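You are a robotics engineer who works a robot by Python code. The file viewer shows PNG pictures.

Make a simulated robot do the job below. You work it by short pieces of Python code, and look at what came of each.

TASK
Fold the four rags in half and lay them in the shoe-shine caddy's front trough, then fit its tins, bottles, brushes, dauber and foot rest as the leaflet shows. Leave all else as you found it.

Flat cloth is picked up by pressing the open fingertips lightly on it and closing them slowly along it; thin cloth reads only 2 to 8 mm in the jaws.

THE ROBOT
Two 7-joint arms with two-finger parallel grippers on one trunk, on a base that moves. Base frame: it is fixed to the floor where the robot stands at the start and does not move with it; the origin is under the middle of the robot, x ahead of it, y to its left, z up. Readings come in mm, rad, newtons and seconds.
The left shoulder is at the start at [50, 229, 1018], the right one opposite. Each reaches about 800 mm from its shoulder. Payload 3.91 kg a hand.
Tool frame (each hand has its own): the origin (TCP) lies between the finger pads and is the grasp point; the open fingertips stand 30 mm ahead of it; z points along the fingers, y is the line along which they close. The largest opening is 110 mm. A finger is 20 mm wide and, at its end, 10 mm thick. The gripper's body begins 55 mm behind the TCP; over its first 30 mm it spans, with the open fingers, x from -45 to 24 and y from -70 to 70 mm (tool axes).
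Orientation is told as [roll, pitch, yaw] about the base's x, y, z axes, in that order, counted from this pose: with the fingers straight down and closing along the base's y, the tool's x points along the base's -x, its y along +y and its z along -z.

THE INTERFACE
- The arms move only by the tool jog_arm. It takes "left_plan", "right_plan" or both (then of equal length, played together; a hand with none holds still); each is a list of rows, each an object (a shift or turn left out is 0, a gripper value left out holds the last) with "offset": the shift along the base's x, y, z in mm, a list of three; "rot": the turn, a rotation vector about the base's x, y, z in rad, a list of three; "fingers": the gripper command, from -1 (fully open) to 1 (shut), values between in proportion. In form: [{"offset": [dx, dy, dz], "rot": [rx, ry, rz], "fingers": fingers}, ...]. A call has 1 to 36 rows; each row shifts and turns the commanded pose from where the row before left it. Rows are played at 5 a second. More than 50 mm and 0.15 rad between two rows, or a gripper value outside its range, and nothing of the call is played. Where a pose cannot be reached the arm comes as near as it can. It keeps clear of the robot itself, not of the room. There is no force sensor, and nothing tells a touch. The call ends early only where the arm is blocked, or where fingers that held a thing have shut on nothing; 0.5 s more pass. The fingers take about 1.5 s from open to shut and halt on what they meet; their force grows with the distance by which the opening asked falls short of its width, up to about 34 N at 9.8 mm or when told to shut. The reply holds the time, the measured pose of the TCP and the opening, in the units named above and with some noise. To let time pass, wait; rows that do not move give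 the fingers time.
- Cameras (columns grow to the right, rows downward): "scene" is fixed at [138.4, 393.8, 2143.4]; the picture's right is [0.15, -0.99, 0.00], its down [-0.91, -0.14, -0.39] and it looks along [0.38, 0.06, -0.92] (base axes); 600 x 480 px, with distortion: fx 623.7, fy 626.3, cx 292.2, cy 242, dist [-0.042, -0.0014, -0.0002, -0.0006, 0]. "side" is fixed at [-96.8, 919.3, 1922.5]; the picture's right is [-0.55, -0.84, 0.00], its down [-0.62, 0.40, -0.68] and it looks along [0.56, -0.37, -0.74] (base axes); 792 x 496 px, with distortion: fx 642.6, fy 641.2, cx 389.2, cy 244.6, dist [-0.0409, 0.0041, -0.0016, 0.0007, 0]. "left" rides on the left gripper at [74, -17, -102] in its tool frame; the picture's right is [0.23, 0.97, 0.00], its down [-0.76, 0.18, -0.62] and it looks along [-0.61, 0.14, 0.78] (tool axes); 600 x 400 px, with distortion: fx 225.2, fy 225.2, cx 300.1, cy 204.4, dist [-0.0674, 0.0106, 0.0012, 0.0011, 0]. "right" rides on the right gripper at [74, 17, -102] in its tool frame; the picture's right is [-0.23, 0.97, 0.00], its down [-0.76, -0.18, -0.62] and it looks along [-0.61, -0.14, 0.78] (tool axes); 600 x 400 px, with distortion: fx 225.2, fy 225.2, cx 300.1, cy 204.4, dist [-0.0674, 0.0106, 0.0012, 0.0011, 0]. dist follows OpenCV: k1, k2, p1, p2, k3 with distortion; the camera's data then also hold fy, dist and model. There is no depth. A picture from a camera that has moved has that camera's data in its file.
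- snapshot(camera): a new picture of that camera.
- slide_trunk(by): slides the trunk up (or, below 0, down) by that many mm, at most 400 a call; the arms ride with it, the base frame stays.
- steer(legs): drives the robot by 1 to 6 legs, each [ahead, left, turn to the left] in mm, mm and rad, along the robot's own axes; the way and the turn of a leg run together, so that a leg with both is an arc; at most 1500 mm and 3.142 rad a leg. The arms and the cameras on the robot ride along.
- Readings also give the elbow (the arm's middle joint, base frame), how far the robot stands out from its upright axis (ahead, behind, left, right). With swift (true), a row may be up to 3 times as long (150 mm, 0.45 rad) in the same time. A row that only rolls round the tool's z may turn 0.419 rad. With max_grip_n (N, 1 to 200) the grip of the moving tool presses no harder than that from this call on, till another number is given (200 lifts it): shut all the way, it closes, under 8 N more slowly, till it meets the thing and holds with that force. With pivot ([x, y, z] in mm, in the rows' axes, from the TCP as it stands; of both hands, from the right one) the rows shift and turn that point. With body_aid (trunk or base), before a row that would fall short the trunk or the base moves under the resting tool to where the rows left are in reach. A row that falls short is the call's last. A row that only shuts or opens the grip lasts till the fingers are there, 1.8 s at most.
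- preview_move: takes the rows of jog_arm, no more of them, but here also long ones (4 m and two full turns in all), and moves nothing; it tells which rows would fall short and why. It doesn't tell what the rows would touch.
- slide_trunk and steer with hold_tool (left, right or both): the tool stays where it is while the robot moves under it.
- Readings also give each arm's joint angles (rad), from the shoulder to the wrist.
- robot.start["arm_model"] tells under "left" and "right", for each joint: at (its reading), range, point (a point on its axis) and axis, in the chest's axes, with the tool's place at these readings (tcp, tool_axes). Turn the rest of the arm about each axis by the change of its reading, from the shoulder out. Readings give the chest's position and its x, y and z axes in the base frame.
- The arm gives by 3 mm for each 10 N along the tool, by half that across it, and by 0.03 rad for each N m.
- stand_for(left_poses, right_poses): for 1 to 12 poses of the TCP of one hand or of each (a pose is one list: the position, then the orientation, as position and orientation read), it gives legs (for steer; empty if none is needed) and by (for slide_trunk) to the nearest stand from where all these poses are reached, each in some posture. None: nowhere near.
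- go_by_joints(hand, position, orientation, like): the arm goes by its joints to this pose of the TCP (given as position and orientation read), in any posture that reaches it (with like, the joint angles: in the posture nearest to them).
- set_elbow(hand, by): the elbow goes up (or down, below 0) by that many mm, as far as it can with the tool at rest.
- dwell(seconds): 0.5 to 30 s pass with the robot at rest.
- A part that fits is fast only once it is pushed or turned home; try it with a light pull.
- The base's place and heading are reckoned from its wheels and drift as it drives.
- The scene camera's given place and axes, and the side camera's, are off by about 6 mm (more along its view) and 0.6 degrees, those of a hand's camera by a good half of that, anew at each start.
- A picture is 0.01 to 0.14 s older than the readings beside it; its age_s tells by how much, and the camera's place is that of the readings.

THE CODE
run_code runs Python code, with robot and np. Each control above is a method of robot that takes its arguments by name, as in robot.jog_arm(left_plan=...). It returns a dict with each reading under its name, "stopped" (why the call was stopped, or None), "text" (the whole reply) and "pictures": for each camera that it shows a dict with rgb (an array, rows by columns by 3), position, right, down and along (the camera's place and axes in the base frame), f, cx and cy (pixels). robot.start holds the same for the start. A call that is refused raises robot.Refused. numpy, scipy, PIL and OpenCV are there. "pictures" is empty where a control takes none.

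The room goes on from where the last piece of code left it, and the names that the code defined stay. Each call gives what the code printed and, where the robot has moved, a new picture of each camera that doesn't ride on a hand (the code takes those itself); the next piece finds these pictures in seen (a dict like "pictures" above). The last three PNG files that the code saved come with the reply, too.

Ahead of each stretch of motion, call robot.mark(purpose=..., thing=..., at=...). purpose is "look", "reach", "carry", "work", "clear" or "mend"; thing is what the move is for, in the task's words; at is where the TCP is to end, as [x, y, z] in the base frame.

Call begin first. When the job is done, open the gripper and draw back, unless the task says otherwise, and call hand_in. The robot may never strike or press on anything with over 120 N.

Request:
begin()

```text
The code runs in /workdir/runs/start0.
time: 0.0
left_position: [196.9, 671.9, 952.8]
left_orientation: [0.007, -0.007, 0.0]
left_finger_gap: 110.0
left_joint angles: [0.787, 2.142, -0.92, 1.459, 1.962, -1.562, -0.546]
left_elbow: [-51.1, 498.2, 1134.8]
right_position: [411.2, 67.3, 1004.8]
right_orientation: [0.0, -0.003, 0.007]
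right_finger_gap: 110.0
right_joint angles: [2.014, 0.033, -1.553, 1.361, -1.145, 1.689, -1.789]
right_elbow: [330.1, -219.1, 1151.0]
trunk travel left (down, up): [-238.0, 265.0]
robot x, y, heading: [0.4, -1.7, -0.002]
stands out: [460.0, 300.0, 740.0, 300.0]
chest position: [-0.1, 0.1, 1017.6]
chest axes: [[1.0, 0.0, 0.0], [0.0, 1.0, 0.0], [0.0, 0.0, 1.0]]
at 0 s; pictures: scene, side
```

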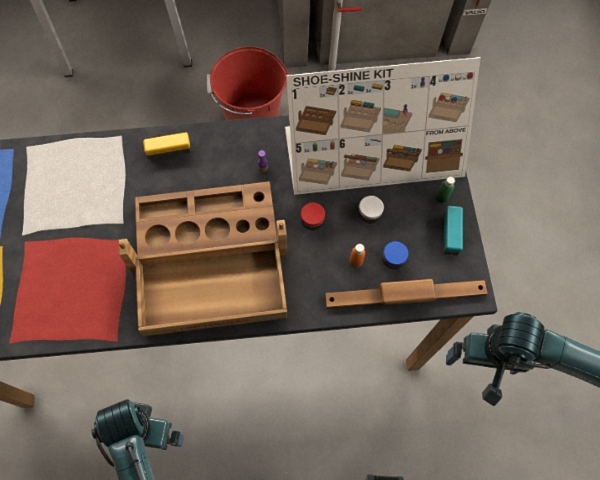

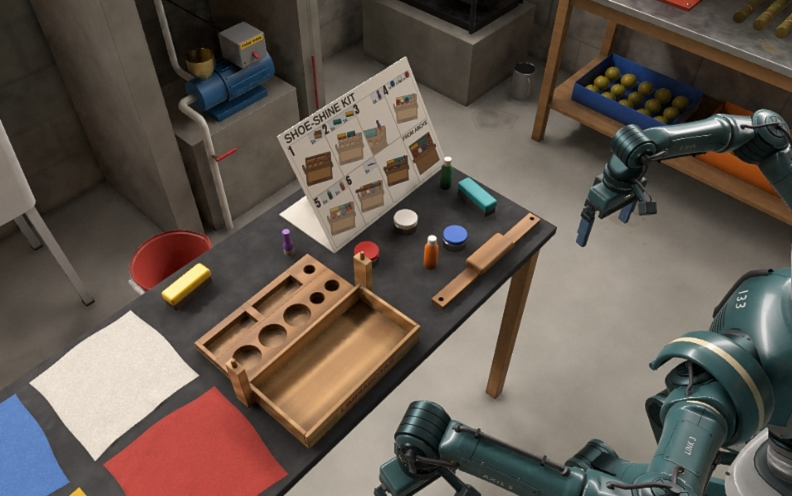

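```python
import cv2, json
from PIL import Image
print(robot.start.keys())
print(robot.start['arm_model'])
P=robot.start['pictures']
for k,v in P.items():
    print(k,{a:b for a,b in v.items() if a!='rgb'})
def up(img,box,s,name):
    x0,y0,x1,y1=box
    im=cv2.resize(img[y0:y1,x0:x1],None,fx=s,fy=s,interpolation=cv2.INTER_CUBIC)
    Image.fromarray(im).save(name)
up(P['scene']['rgb'],(280,50,490,200),6,'a.png')
up(P['side']['rgb'],(270,50,460,260),5,'b.png')
l=robot.snapshot(camera='left'); r=robot.snapshot(camera='right')
print(l.keys())
print(l['text'])
Image.fromarray(np.vstack([l['pictures']['left']['rgb'],r['pictures']['right']['rgb']])).save('c.png')
```

```text
dict_keys(['stopped', 'text', 'time', 'left_position', 'left_orientation', 'left_finger_gap', 'left_joint angles', 'left_elbow', 'right_position', 'right_orientation', 'right_finger_gap', 'right_joint angles', 'right_elbow', 'trunk travel left (down, up)', 'robot x, y, heading', 'stands out', 'chest position', 'chest axes', 'pictures', 'arm_model'])
{'left': {'at': [0.78714, 2.14187, -0.91892, 1.4591, 1.9614, -1.56155, -0.54681], 'range': [[-1.15192, 2.96706], [-0.40143, 2.56563], [-2.56563, 2.56563], [0.03491, 2.51327], [-2.86234, 2.86234], [-2.00713, 2.00713], [-3.00197, 3.00197]], 'point': [[50.0, 164.6, 0.0], [50.0, 229.0, 0.0], [14.4, 307.2, 35.5], [-50.6, 498.4, 117.4], [21.7, 564.2, 125.1], [195.8, 670.4, 125.2], [196.2, 670.8, 70.2]], 'axis': [[0.0, -1.0, 0.0], [0.7059, 0.0, 0.7083], [0.3829, -0.8413, -0.3815], [-0.1996, 0.3279, -0.9234], [-0.8537, -0.5208, -0.0004], [0.5208, -0.8537, -0.0033], [-0.0064, -0.0078, 0.9999]], 'slides': [False, False, False, False, False, False, False], 'tcp': [197.1, 671.9, -64.8], 'tool_axes': [[-1.0, -0.0008, -0.0064], [-0.0009, 1.0, 0.0078], [0.0064, 0.0078, -0.9999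]]}, 'right': {'at': [2.01446, 0.03264, -1.55317, 1.36171, -1.14476, 1.68896, -1.78931], 'range': [[-1.15192, 2.96706], [-0.40143, 2.56563], [-2.56563, 2.56563], [0.03491, 2.51327], [-2.86234, 2.86234], [-2.00713, 2.00713], [-3.00197, 3.00197]], 'point': [[50.0, -164.6, 0.0], [50.0, -229.0, 0.0], [134.0, -232.0, 39.9], [330.3, -219.2, 133.6], [367.9, -130.7, 153.2], [410.5, 67.3, 177.4], [410.7, 67.3, 122.4]], 'axis': [[0.0, -1.0, 0.0], [0.4292, 0.0, -0.9032], [0.9027, -0.0327, 0.429], [-0.4297, -0.0176, 0.9028], [0.2089, 0.9707, 0.1183], [-0.9775, 0.2108, -0.0034], [0.0034, -0.0002, -1.0]], 'slides': [False, False, False, False, False, False, False], 'tcp': [411.2, 67.2, -12.6], 'tool_axes': [[-1.0, -0.0061, -0.0034], [-0.0061, 1.0, -0.0002], [0.0034, -0.0002, -1.0]]}}
scene {'position': array([ 138.4,  393.8, 2143.4]), 'right': array([ 0.1487, -0.9889,  0.    ]), 'down': array([-0.9124, -0.1372, -0.3855]), 'along': array([ 0.3812,  0.0573, -0.9227]), 'f': 623.7, 'cx': 292.2, 'cy': 242.0, 'fy': 626.3, 'dist': array([-0.042 , -0.0014, -0.0002, -0.0006,  0.    ]), 'model': 'radial', 'age_s': 0.074}
right {'position': array([ 335.8,   85. , 1106.9]), 'right': array([ 0.2228,  0.9748, -0.    ]), 'down': array([ 0.7611, -0.174 ,  0.6248]), 'along': array([ 0.6091, -0.1392, -0.7807]), 'f': 225.2, 'cx': 300.1, 'cy': 204.4, 'fy': 225.2, 'dist': array([-0.0674,  0.0106,  0.0012,  0.0011,  0.    ]), 'model': 'radial', 'age_s': 0.091}
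left {'position': array([ 122.7,  653.7, 1054. ]), 'right': array([-0.2263,  0.974 ,  0.006 ]), 'down': array([0.7585, 0.1723, 0.6284]), 'along': array([ 0.6111,  0.1469, -0.7778]), 'f': 225.2, 'cx': 300.1, 'cy': 204.4, 'fy': 225.2, 'dist': array([-0.0674,  0.0106,  0.0012,  0.0011,  0.    ]), 'model': 'radial', 'age_s': 0.086}
side {'position': array([ -96.8,  919.3, 1922.5]), 'right': array([-0.548 , -0.8365,  0.    ]), 'down': array([-0.617 ,  0.4042, -0.6752]), 'along': array([ 0.5648, -0.37  , -0.7376]), 'f': 642.6, 'cx': 389.2, 'cy': 244.6, 'fy': 641.2, 'dist': array([-0.0409,  0.0041, -0.0016,  0.0007,  0.    ]), 'model': 'radial', 'age_s': 0.086}
dict_keys(['stopped', 'text', 'taken', 'pictures'])
taken
at 0 s; pictures: a.png, b.png, c.png
```

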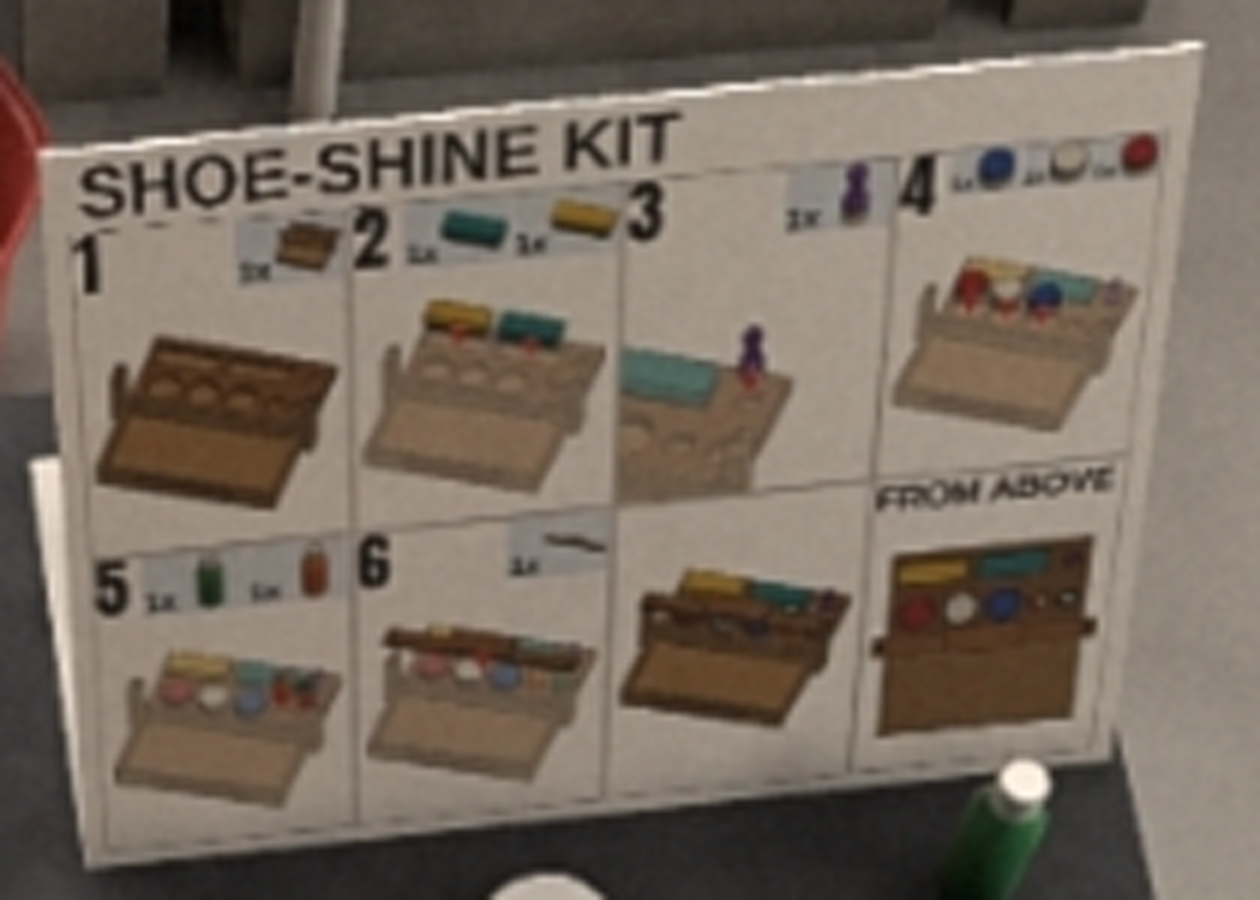

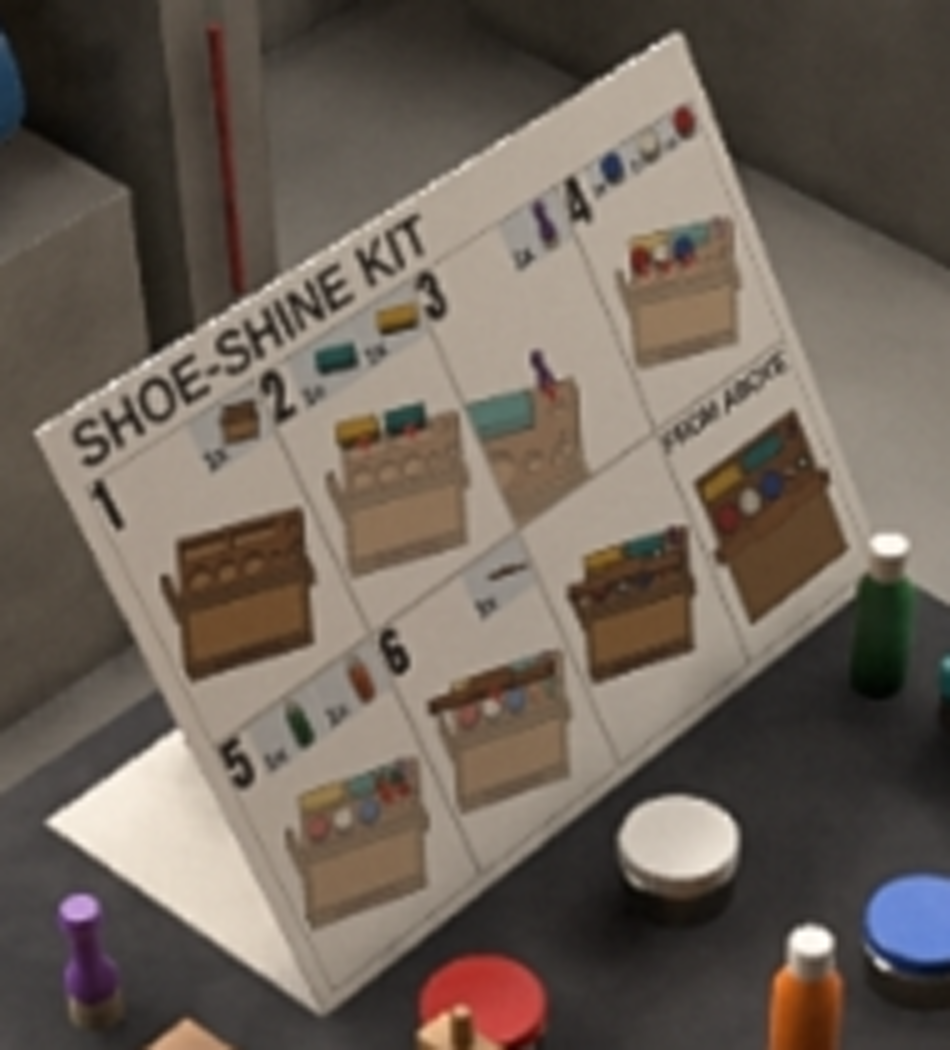

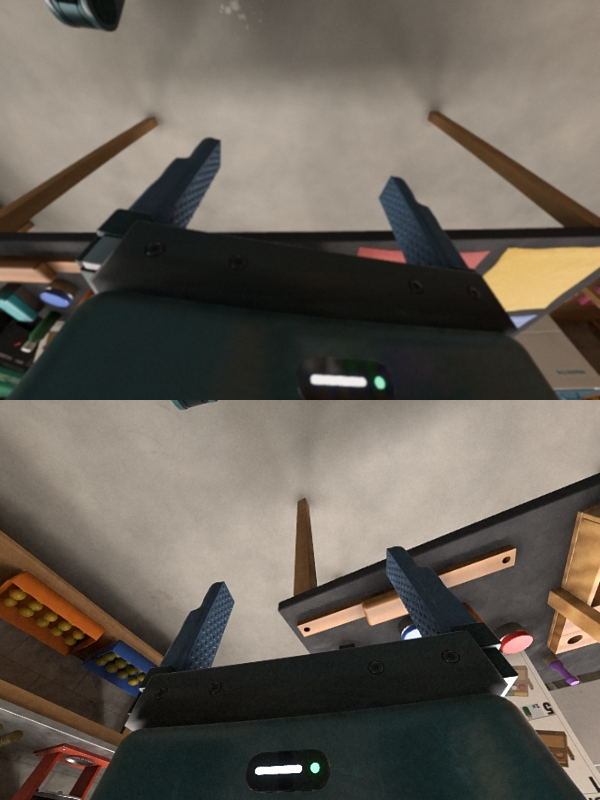

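```python
def K(c): return np.array([[c['f'],0,c['cx']],[0,c.get('fy',c['f']),c['cy']],[0,0,1]],float)
def Rm(c): return np.array([c['right'],c['down'],c['along']],float)
def ray(c,uv):
    p=cv2.undistortPointsIter(np.array([[uv]],float),K(c),np.array(c['dist'],float),None,None,(cv2.TERM_CRITERIA_COUNT|cv2.TERM_CRITERIA_EPS,50,1e-9))[0,0]
    d=Rm(c).T@np.array([p[0],p[1],1]); return np.array(c['position'],float),d/np.linalg.norm(d)
def onz(c,uv,z):
    o,d=ray(c,uv); return o+d*(z-o[2])/d[2]
def proj(c,X):
    X=np.atleast_2d(np.array(X,float))
    Xc=(X-c['position'])@Rm(c).T
    p,_=cv2.projectPoints(Xc,np.zeros(3),np.zeros(3),K(c),np.array(c['dist'],float))
    return p[:,0,:]
def tri(*obs):
    A=np.zeros((3,3));b=np.zeros(3);rs=[]
    for c,uv in obs:
        o,d=ray(c,uv);M=np.eye(3)-np.outer(d,d);A+=M;b+=M@o;rs.append((o,M))
    X=np.linalg.solve(A,b)
    return np.round(X,1),[round(float(np.linalg.norm(M@(X-o))),1) for o,M in rs]
def upg(img,box,s,name,step=10):
    x0,y0,x1,y1=box
    im=cv2.resize(img[y0:y1,x0:x1],None,fx=s,fy=s,interpolation=cv2.INTER_CUBIC).copy()
    for x in range((x0+step-1)//step*step,x1,step):
        X=int((x-x0+0.5)*s); cv2.line(im,(X,0),(X,8),(255,255,0),1)
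        if x%(2*step)==0: cv2.putText(im,str(x),(X-12,20),0,0.4,(255,255,0),1)
    for y in range((y0+step-1)//step*step,y1,step):
        Y=int((y-y0+0.5)*s); cv2.line(im,(0,Y),(8,Y),(255,255,0),1)
        if y%(2*step)==0: cv2.putText(im,str(y),(10,Y+4),0,0.4,(255,255,0),1)
    Image.fromarray(im).save(name)
def avg(cam,n=8):
    ps=[robot.snapshot(camera=cam)['pictures'][cam] for i in range(n)]
    c=dict(ps[-1]); c['rgb']=np.clip(np.mean([p['rgb'].astype(float) for p in ps],0)+0.5,0,255).astype(np.uint8)
    for k in ['position','right','down','along']: c[k]=np.mean([p[k] for p in ps],0)
    return c
S0=avg('scene');D0=avg('side')
upg(S0['rgb'],(105,125,305,345),5,'a.png')
upg(D0['rgb'],(185,220,435,455),5,'b.png')
upg(S0['rgb'],(285,165,505,320),6,'c.png')
```

```text
at 0 s; pictures: a.png, b.png, c.png
```

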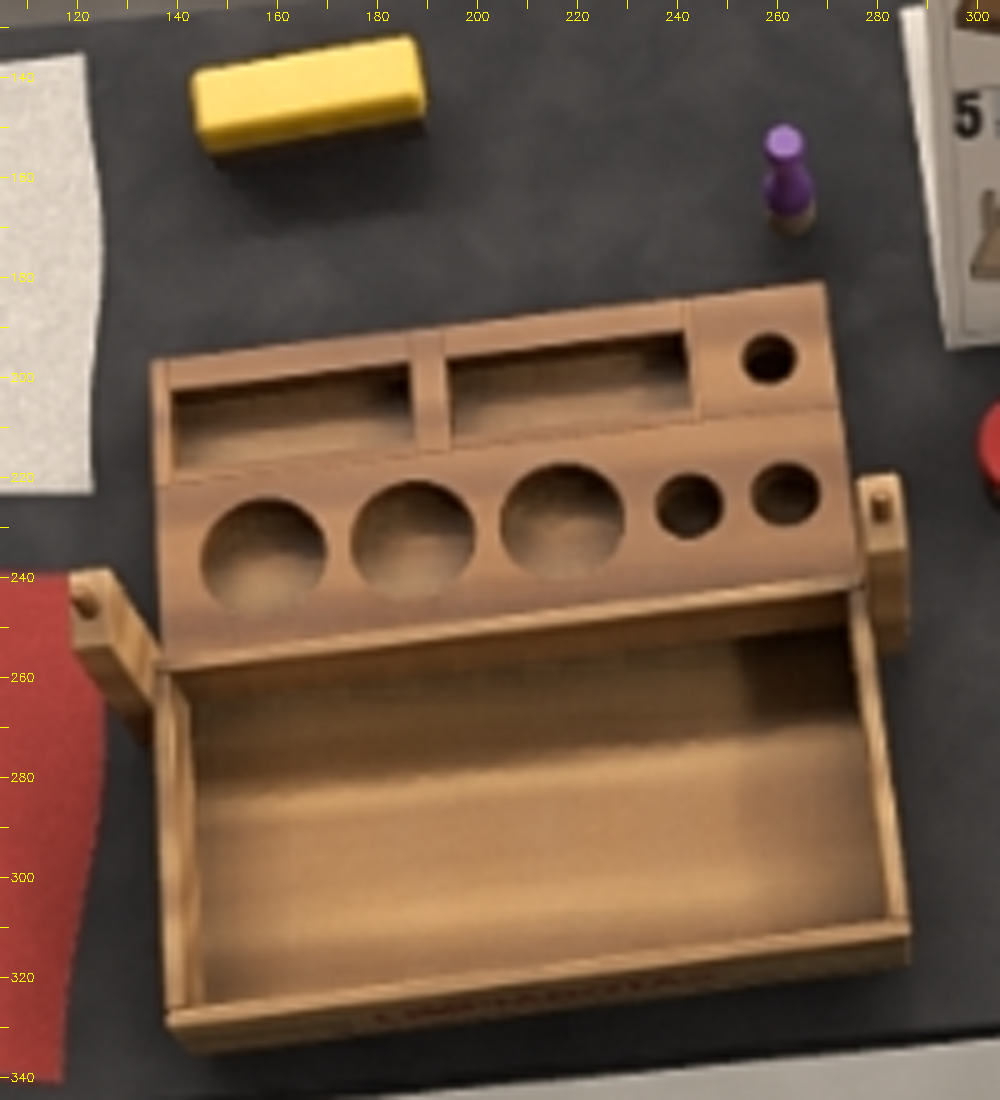

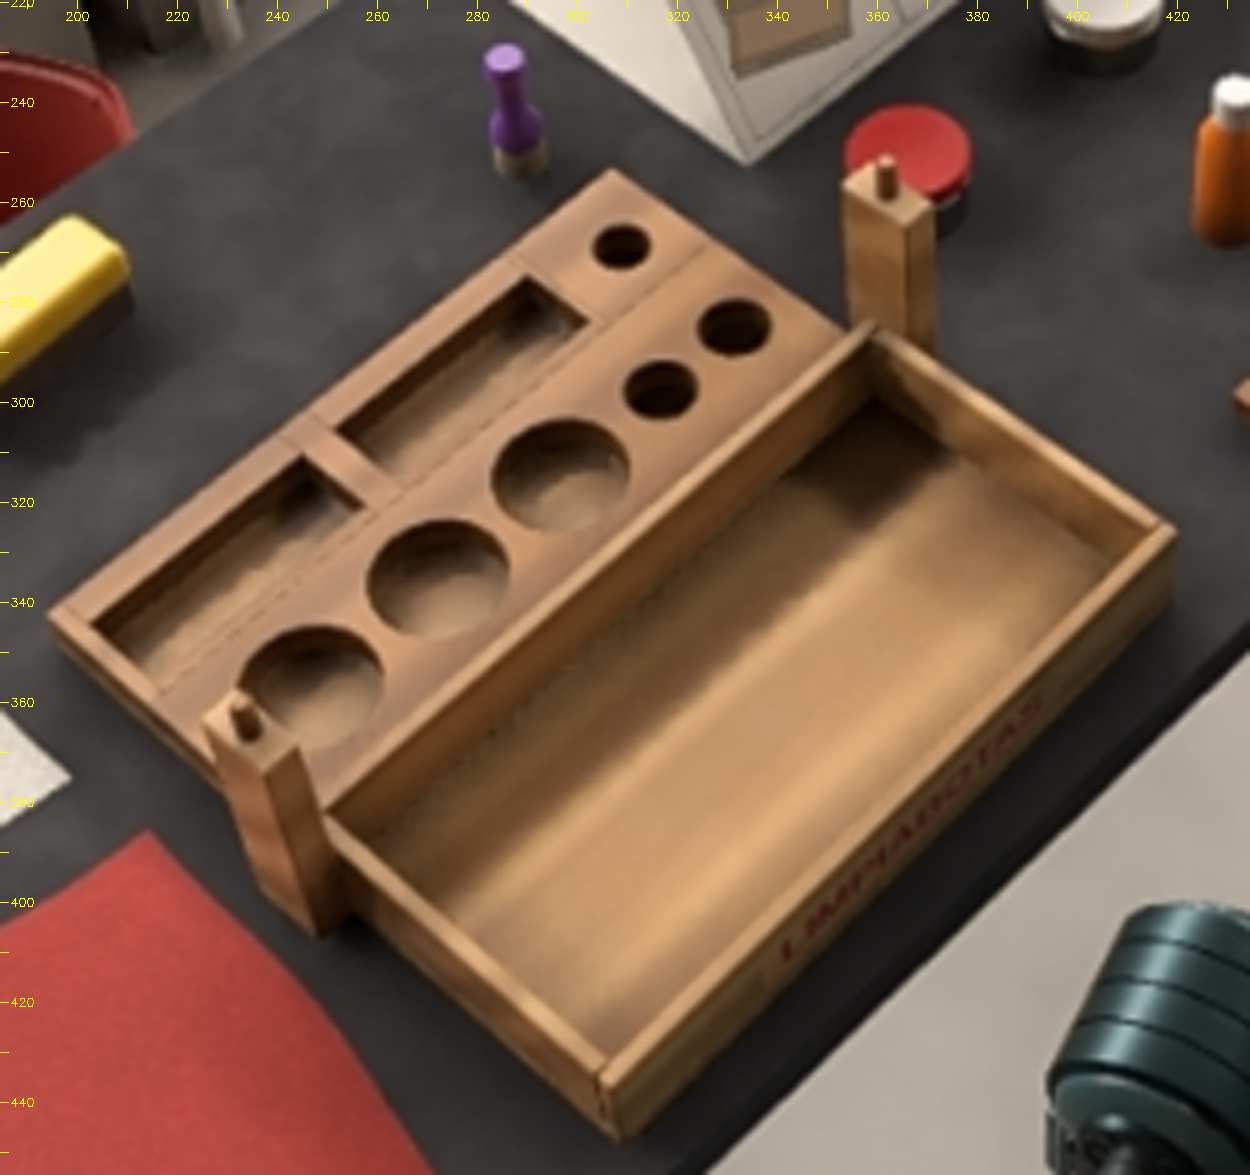

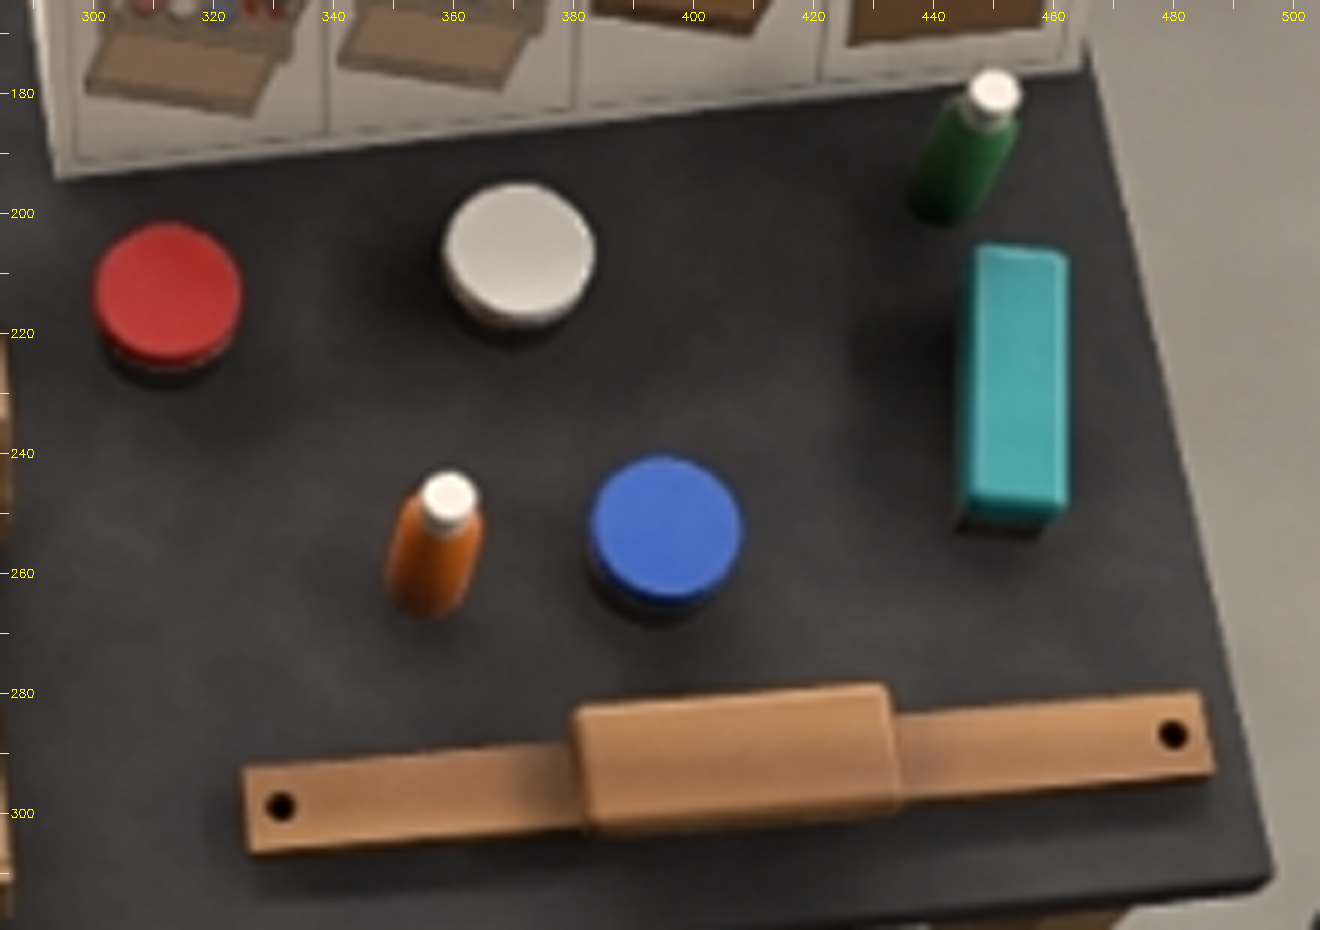

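```python
L0=avg('left');R0=avg('right')
upg(D0['rgb'],(345,145,565,315),6,'a.png')
upg(R0['rgb'],(270,70,600,300),4,'b.png')
upg(L0['rgb'],(340,210,600,340),5,'c.png')
```

```text
at 0 s; pictures: a.png, b.png, c.png
```

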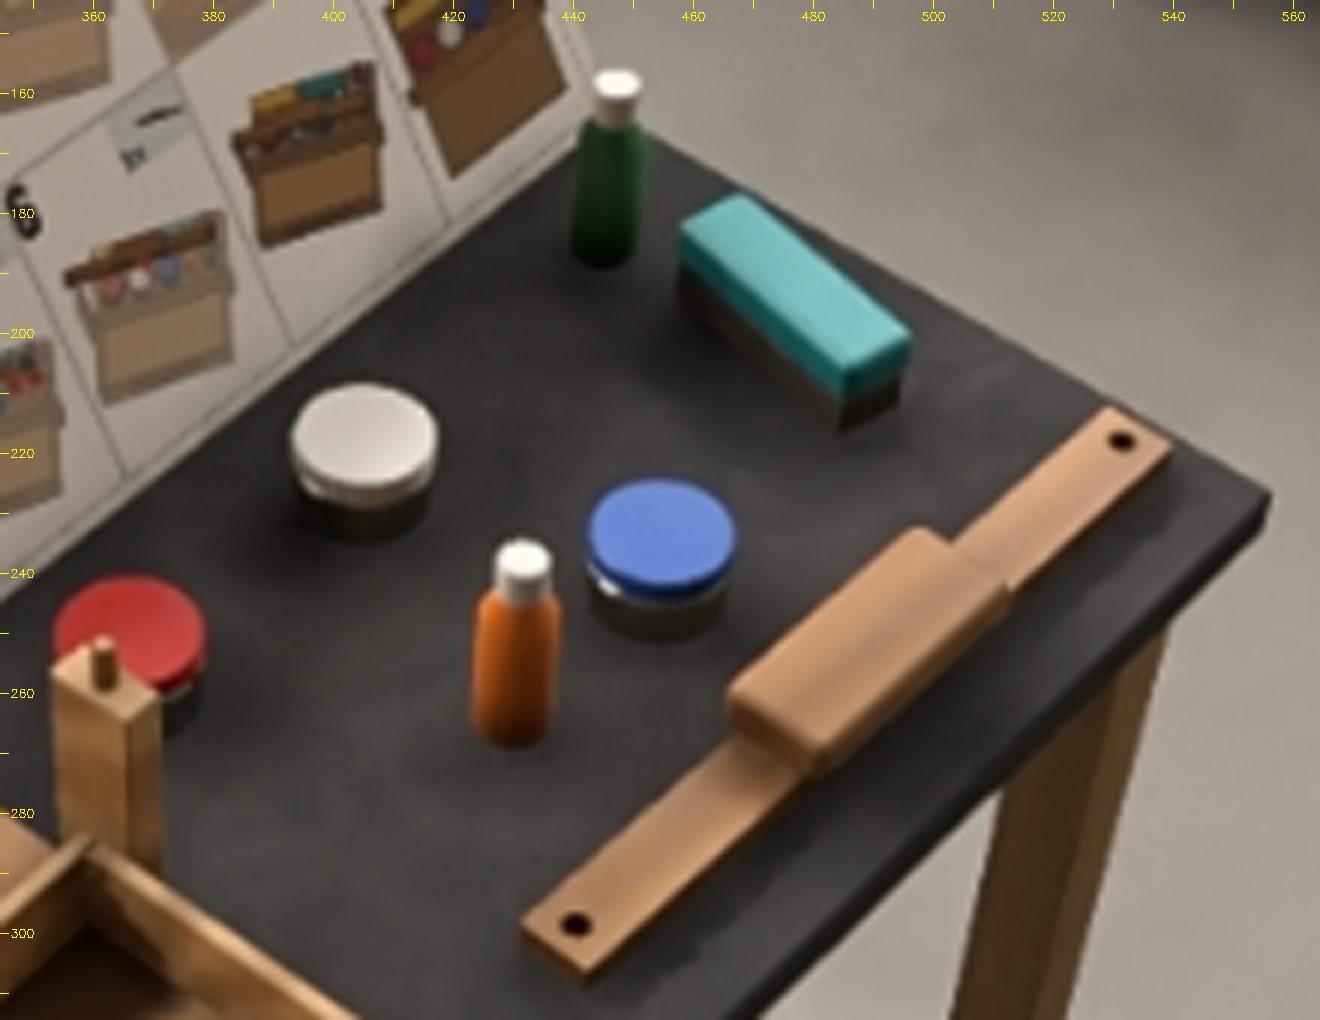

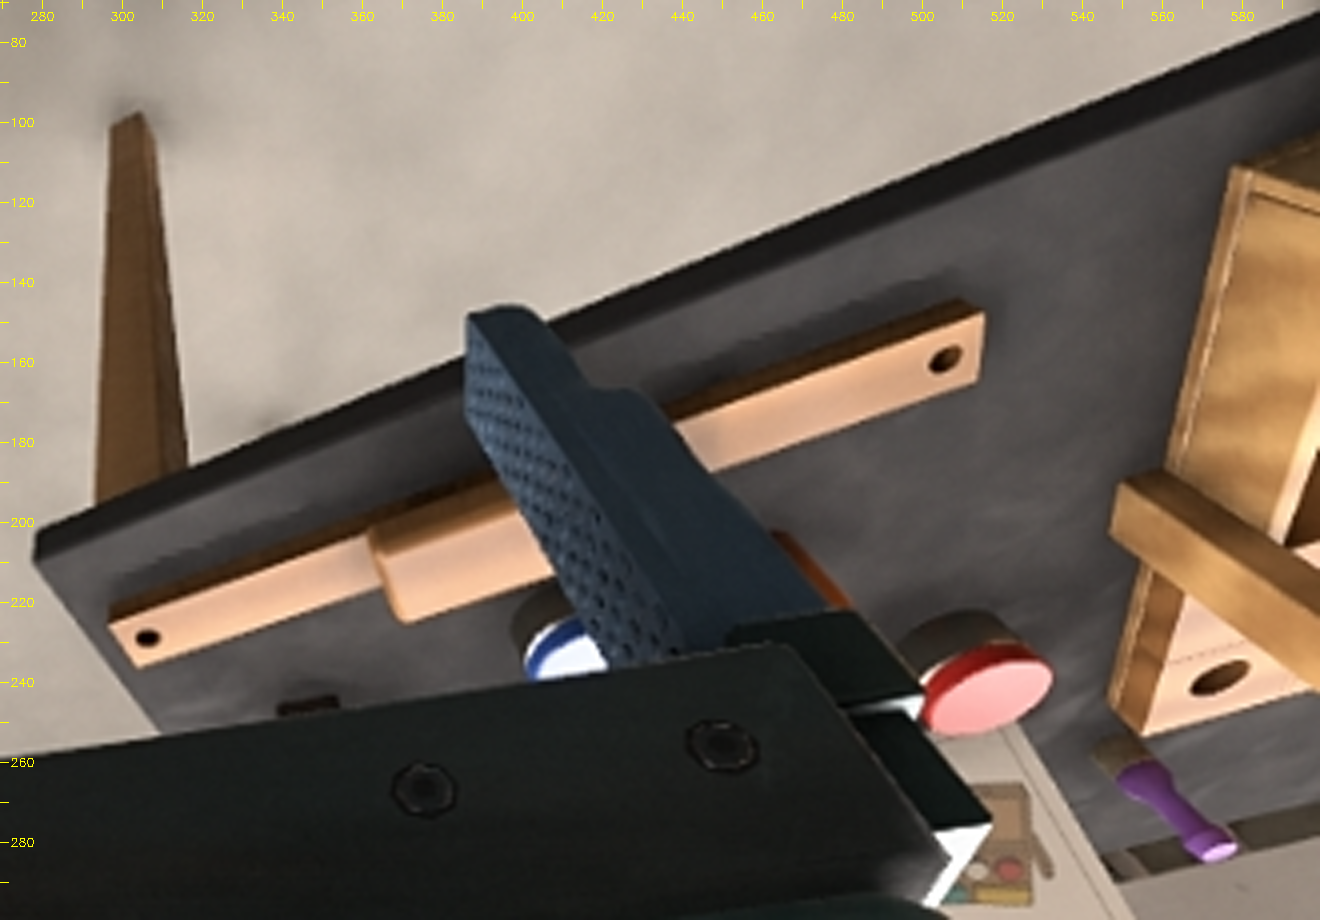

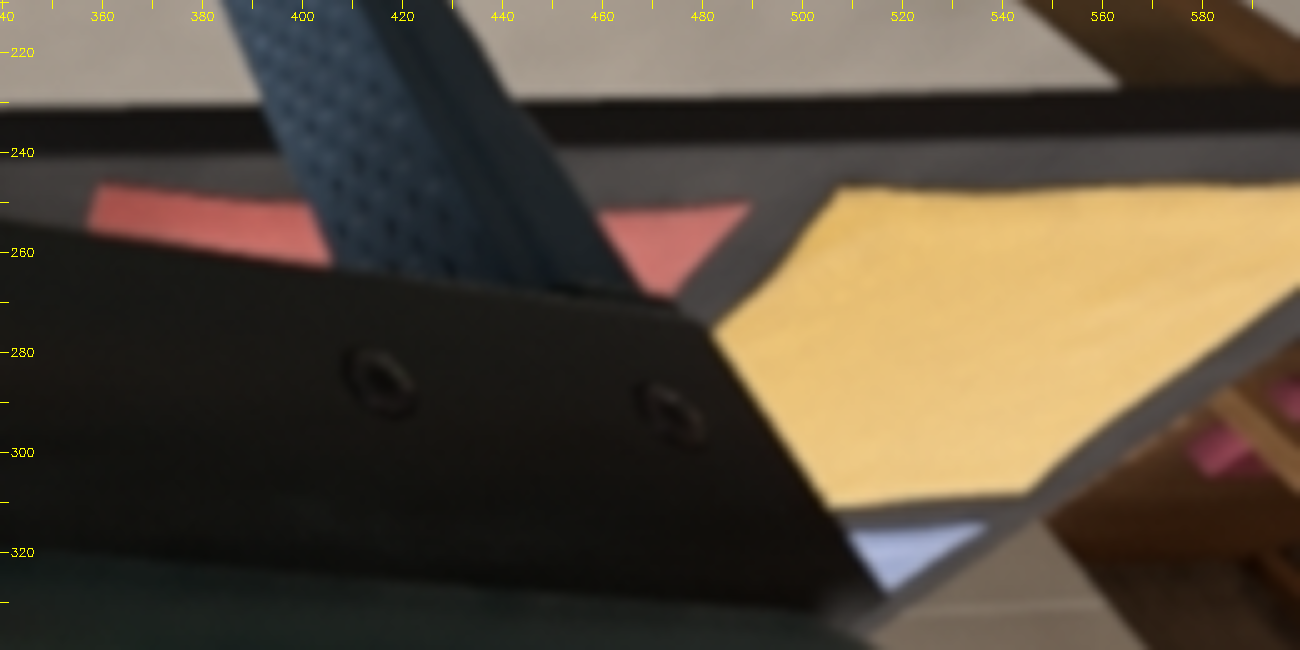

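```python
upg(S0['rgb'],(0,120,200,365),5,'a.png')
upg(D0['rgb'],(0,255,310,496),4,'b.png')
up(S0['rgb'],(290,65,480,195),7,'c.png')
```

```text
at 0 s; pictures: a.png, b.png, c.png
```

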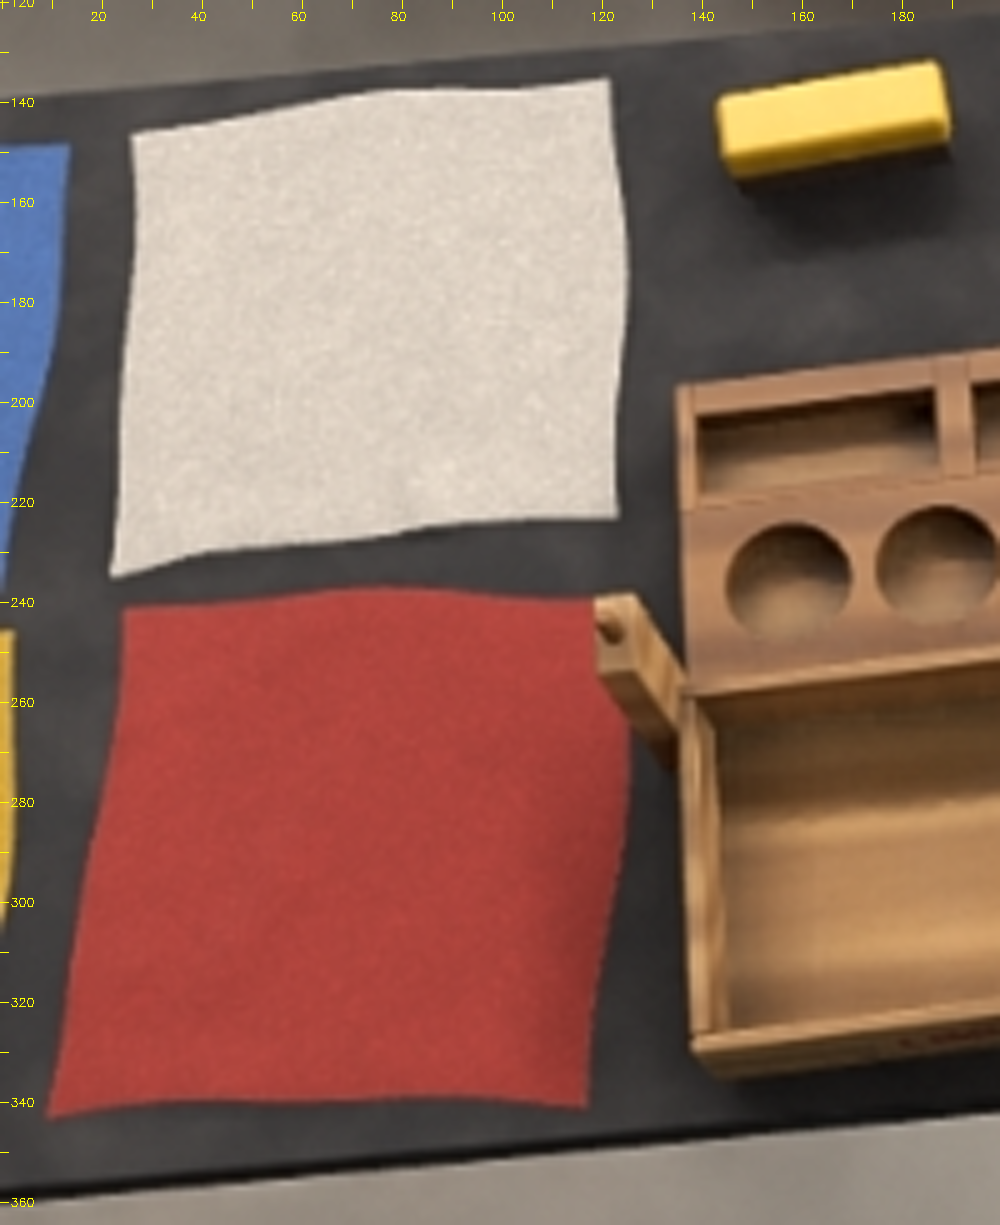

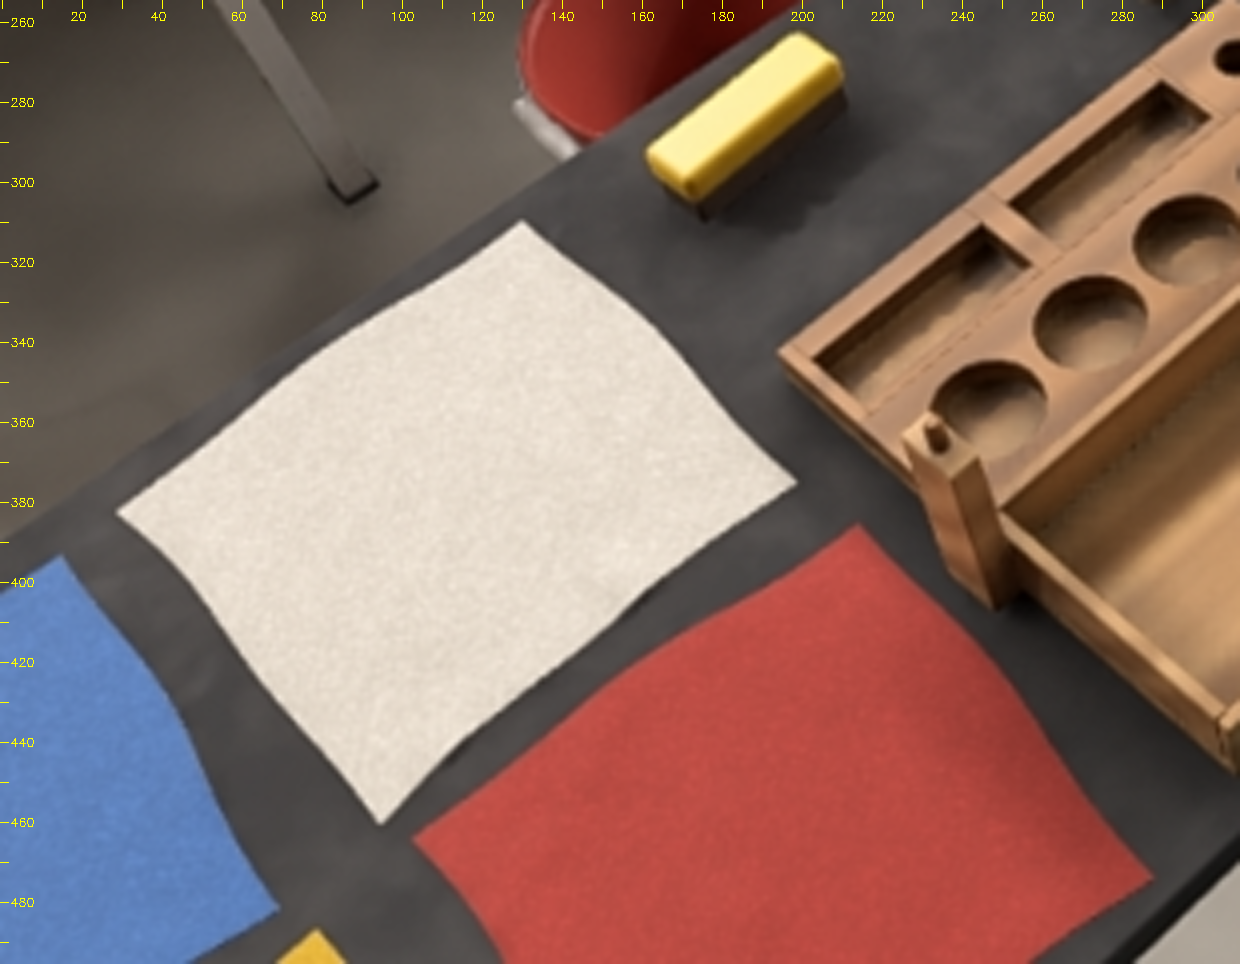

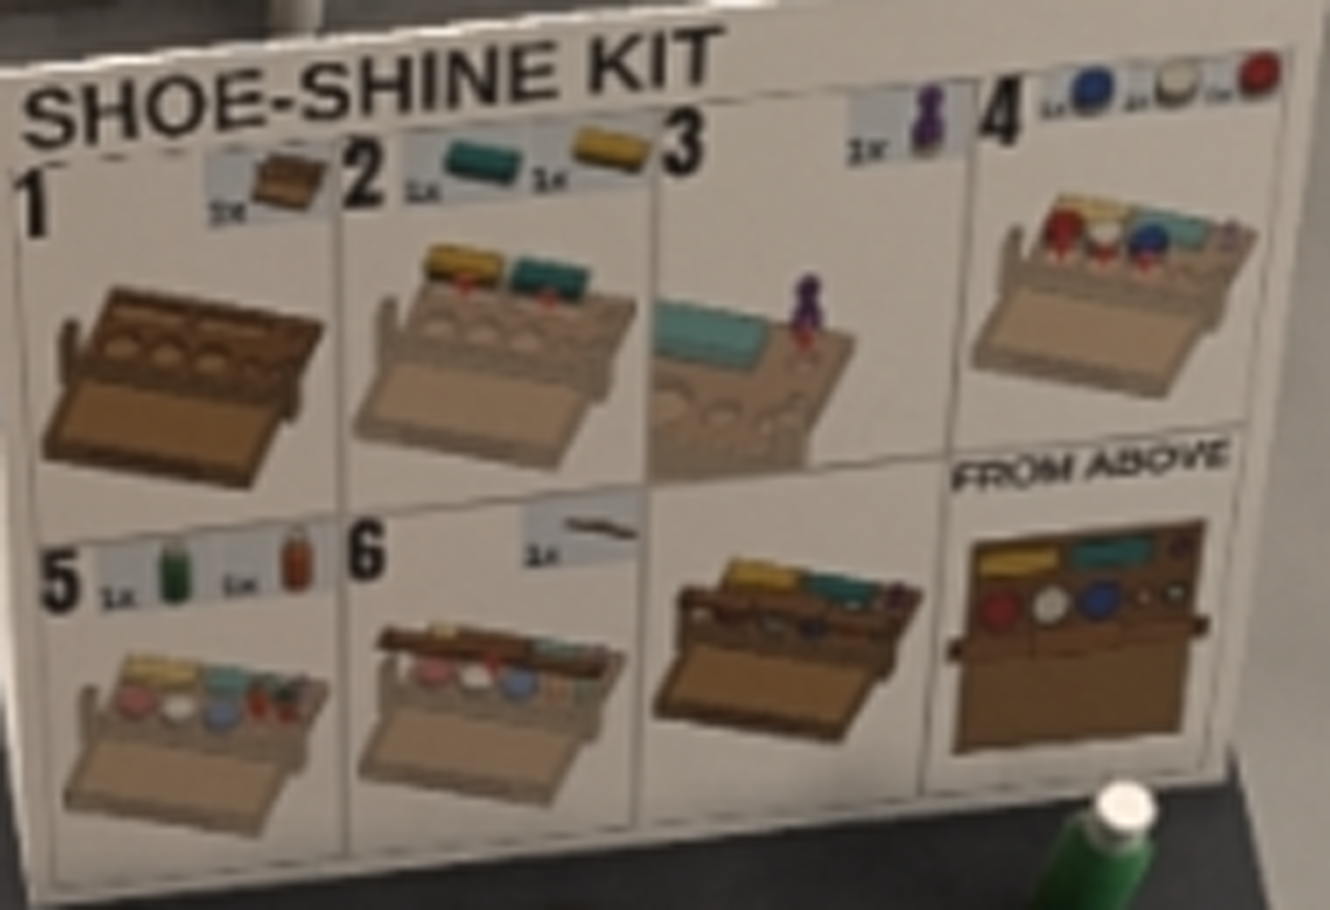

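```python
def px(x0,y0,s): return lambda X,Y:(x0+X/s-0.5,y0+Y/s-0.5)
sa=px(105,125,5); da=px(185,220,5); sc=px(285,165,6); dc=px(345,145,6); rb=px(270,70,4); lc=px(340,210,5); sr=px(0,120,5); dr=px(0,255,4)
F={
'cad_bl':dict(S=sa(151,360),D=da(47,615)),
'cad_br':dict(S=sa(824,281),D=da(613,167),R=rb(1143,736)),
'cad_fr':dict(S=sa(910,928),D=da(1178,531),R=rb(1232,167)),
'cad_fl':dict(S=sa(167,1024),D=da(607,1090)),
'h_daub':dict(S=sa(769,358),D=da(621,246),R=rb(1219,677)),
'h_b2':dict(S=sa(785.5,494),D=da(734,327)),
'h_b1':dict(S=sa(689,506),D=da(660,390)),
'h_t3':dict(S=sa(562,521),D=da(561,476)),
'h_t2':dict(S=sa(413,539),D=da(438,579)),
'h_t1':dict(S=sa(264,557),D=da(311,687)),
'pegR':dict(S=sa(880,497),D=da(885,162)),
'pegL':dict(S=sa(78,592),D=da(239,699)),
'daub':dict(S=sa(785,142),D=da(505,59),R=rb(1217,851)),
'red':dict(S=sc(167,290),D=dc(130,628),R=rb(989,696)),
'white':dict(S=sc(520,249),D=dc(364,435)),
'blue':dict(S=sc(667,526),D=dc(662,533)),
'orange':dict(S=sc(449,495),D=dc(524,558)),
'green':dict(S=sc(994,90),D=dc(617,84)),
'fr_hl':dict(S=sc(281,806),D=dc(576,924),R=rb(946,359)),
'fr_hr':dict(S=sc(1173,735),D=dc(1121,441),R=rb(147,638)),
'tab_c':dict(S=sc(1274,872),D=dc(1272,492),R=rb(33,561)),
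'w_fl':dict(S=sr(132,134),D=dr(115,512)),
'w_fr':dict(S=sr(610,78),D=dr(522,220)),
'w_nr':dict(S=sr(619,518),D=dr(798,482)),
'w_nl':dict(S=sr(110,578),D=dr(380,826)),
'r_fl':dict(S=sr(123,608),D=dr(412,838)),
'r_nr':dict(S=sr(587,1108),D=dr(1155,878),L=lc(98,184)),
'r_nl':dict(S=sr(47,1118),L=lc(753,203)),
'b_fr':dict(S=sr(70,144),D=dr(61,554)),
'y_fr':dict(S=sr(15,629),D=dr(317,928)),
'leaf_l':dict(S=sc(55,180),D=da(748,165)),
}
C0={'S':S0,'D':D0,'R':R0,'L':L0}
for k,v in F.items():
    print(k,*tri(*[(C0[c],uv) for c,uv in v.items()]))
```

```text
cad_bl [732.9 854.5 835.2] [5.4, 5.4]
cad_br [825.8 547.4 822.1] [8.5, 7.7, 7.6]
cad_fr [513.8 450.1 812.3] [18.4, 15.2, 20.6]
cad_fl [419.2 764.7 853.6] [6.1, 6.1]
h_daub [782.3 566.5 821.3] [8.3, 7.4, 7.3]
h_b2 [706.8 548.  840.8] [5.4, 5.4]
h_b1 [695.2 591.  839. ] [5.2, 5.2]
h_t3 [679.8 647.2 837. ] [5.6, 5.6]
h_t2 [661.6 713.3 835.8] [5.3, 5.3]
h_t1 [642.9 778.8 835.4] [5.4, 5.4]
pegR [659.9 495.  959. ] [4.7, 4.7]
pegL [571.3 817.3 953.3] [4.2, 4.2]
daub [873.5 572.3 867.1] [7.7, 7.3, 6.3]
red [753.9 432.8 830.5] [9.0, 8.5, 7.8]
white [781.1 305.  853.5] [5.7, 5.7]
blue [675.7 239.3 852.8] [6.3, 6.3]
orange [652.8 323.9 908.6] [6.0, 6.0]
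green [842.7 140.5 913.3] [5.8, 5.8]
fr_hl [559.8 362.8 809.7] [9.8, 7.0, 7.1]
fr_hr [638.1  31.3 808.2] [11.0, 8.1, 7.2]
tab_c [592.  -11.7 795.2] [12.3, 7.8, 8.2]
w_fl [ 842.  1169.2  808.8] [4.4, 4.4]
w_fr [905.2 937.7 813.1] [4.7, 4.7]
w_nr [673.3 873.6 809.2] [5.1, 5.1]
w_nl [ 608.8 1104.7  806.6] [5.2, 5.2]
r_fl [ 595.1 1093.9  806.6] [5.1, 5.1]
r_nr [397.4 820.4 798.2] [7.0, 6.7, 5.4]
r_nl [ 356.3 1064.5  798.9] [7.6, 7.6]
b_fr [ 831.  1197.5  810.2] [4.6, 4.6]
y_fr [ 578.6 1143.4  802.8] [5.0, 5.0]
leaf_l [800.7 488.  821.1] [4.9, 4.9]
at 0 s; pictures: none, as the robot has not moved
```

```python
from scipy.optimize import least_squares
from scipy.spatial.transform import Rotation as Rot
def adj(c,p):
    d=dict(c); R=Rot.from_rotvec(p[3:6]).as_matrix()
    d['position']=np.array(c['position'])+p[:3]
    for k in ['right','down','along']: d[k]=R@np.array(c[k])
    return d
F['cad_fr'].pop('R',None)
names=list(F)
X0=np.array([tri(*[(C0[c],uv) for c,uv in F[k].items()])[0] for k in names])
tabpts=['tab_c','w_fl','w_fr','w_nr','w_nl','r_fl','r_nr','r_nl','b_fr','y_fr']
toppts=['cad_bl','cad_br','h_daub','h_b2','h_b1','h_t3','h_t2','h_t1']
def res(p):
    cams={c:adj(C0[c],p[6*i:6*i+6]) for i,c in enumerate('SDRL')}
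    X=p[24:].reshape(-1,3); r=[]
    for i,c in enumerate('SDRL'):
        sp,sr_=(5,0.008) if c in 'SD' else (4,0.007)
        r+=list(p[6*i:6*i+3]/sp)+list(p[6*i+3:6*i+6]/sr_)
    for j,k in enumerate(names):
        for c,uv in F[k].items(): r+=list((proj(cams[c],X[j])[0]-uv)/0.35)
    for grp in (tabpts,toppts,['pegL','pegR'],['fr_hl','fr_hr'],['red','white','blue'],['orange','green']):
        z=np.array([X[names.index(k),2] for k in grp]); r+=list((z-z.mean())/1.0)
    return np.array(r)
sol=least_squares(res,np.r_[np.zeros(24),X0.ravel()])
print(sol.cost, np.round(sol.x[:24].reshape(4,6),4))
X=dict(zip(names,sol.x[24:].reshape(-1,3)))
for k in names: print(k,np.round(X[k],1))
CA={c:adj(C0[c],sol.x[6*i:6*i+6]) for i,c in enumerate('SDRL')}
upg(D0['rgb'],(560,90,792,496),3,'a.png')
upg(S0['rgb'],(0,300,600,480),2,'b.png',20)
Image.fromarray(cv2.resize(L0['rgb'],None,fx=2,fy=2,interpolation=cv2.INTER_CUBIC)).save('c.png')
```

```text
18.81988203006843 [[-3.4866e+00 -1.2242e+00  5.6028e+00 -5.8000e-03  1.0200e-02  8.0000e-04]
 [ 2.2037e+00 -1.1596e+00 -4.4762e+00 -3.0000e-04  6.5000e-03  2.7000e-03]
 [-1.2655e+00  2.0248e+00  4.2109e+00 -1.7000e-03 -1.5000e-03  2.4000e-03]
 [ 2.0865e+00 -4.9910e-01 -4.9321e+00 -9.7000e-03  1.1000e-03 -1.8000e-03]]
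cad_bl [723.9 852.6 823.9]
cad_br [812.7 545.  824.6]
cad_fr [498.2 453.9 846.1]
cad_fl [409.3 762.  845.5]
h_daub [769.7 563.8 823.9]
h_b2 [702.  544.5 824.2]
h_b1 [689.3 587.9 824. ]
h_t3 [672.6 644.5 823.8]
h_t2 [653.6 710.9 823.8]
h_t1 [634.3 776.6 824. ]
pegR [655.6 491.5 944.2]
pegL [562.6 815.6 944.3]
daub [859.9 569.7 869.4]
red [741.8 430.9 833.3]
white [780.  298.2 833.1]
blue [673.7 231.4 833.1]
orange [650.3 317.6 890.3]
green [845.7 130.5 890.2]
fr_hl [550.1 361.  812.5]
fr_hr [627.7  32.2 812.8]
tab_c [583.1 -11.3 798.5]
w_fl [ 830.5 1167.1  798.9]
w_fr [897.3 936.5 799. ]
w_nr [663.6 871.5 798.8]
w_nl [ 597.  1101.9  799.1]
r_fl [ 583.4 1091.1  799.2]
r_nr [386.4 814.8 798.7]
r_nl [ 344.7 1051.   799.3]
b_fr [ 820.2 1195.7  799.2]
y_fr [ 565.3 1139.6  798.7]
leaf_l [797.5 483.8 802.6]
at 0 s; pictures: a.png, b.png, c.png
```

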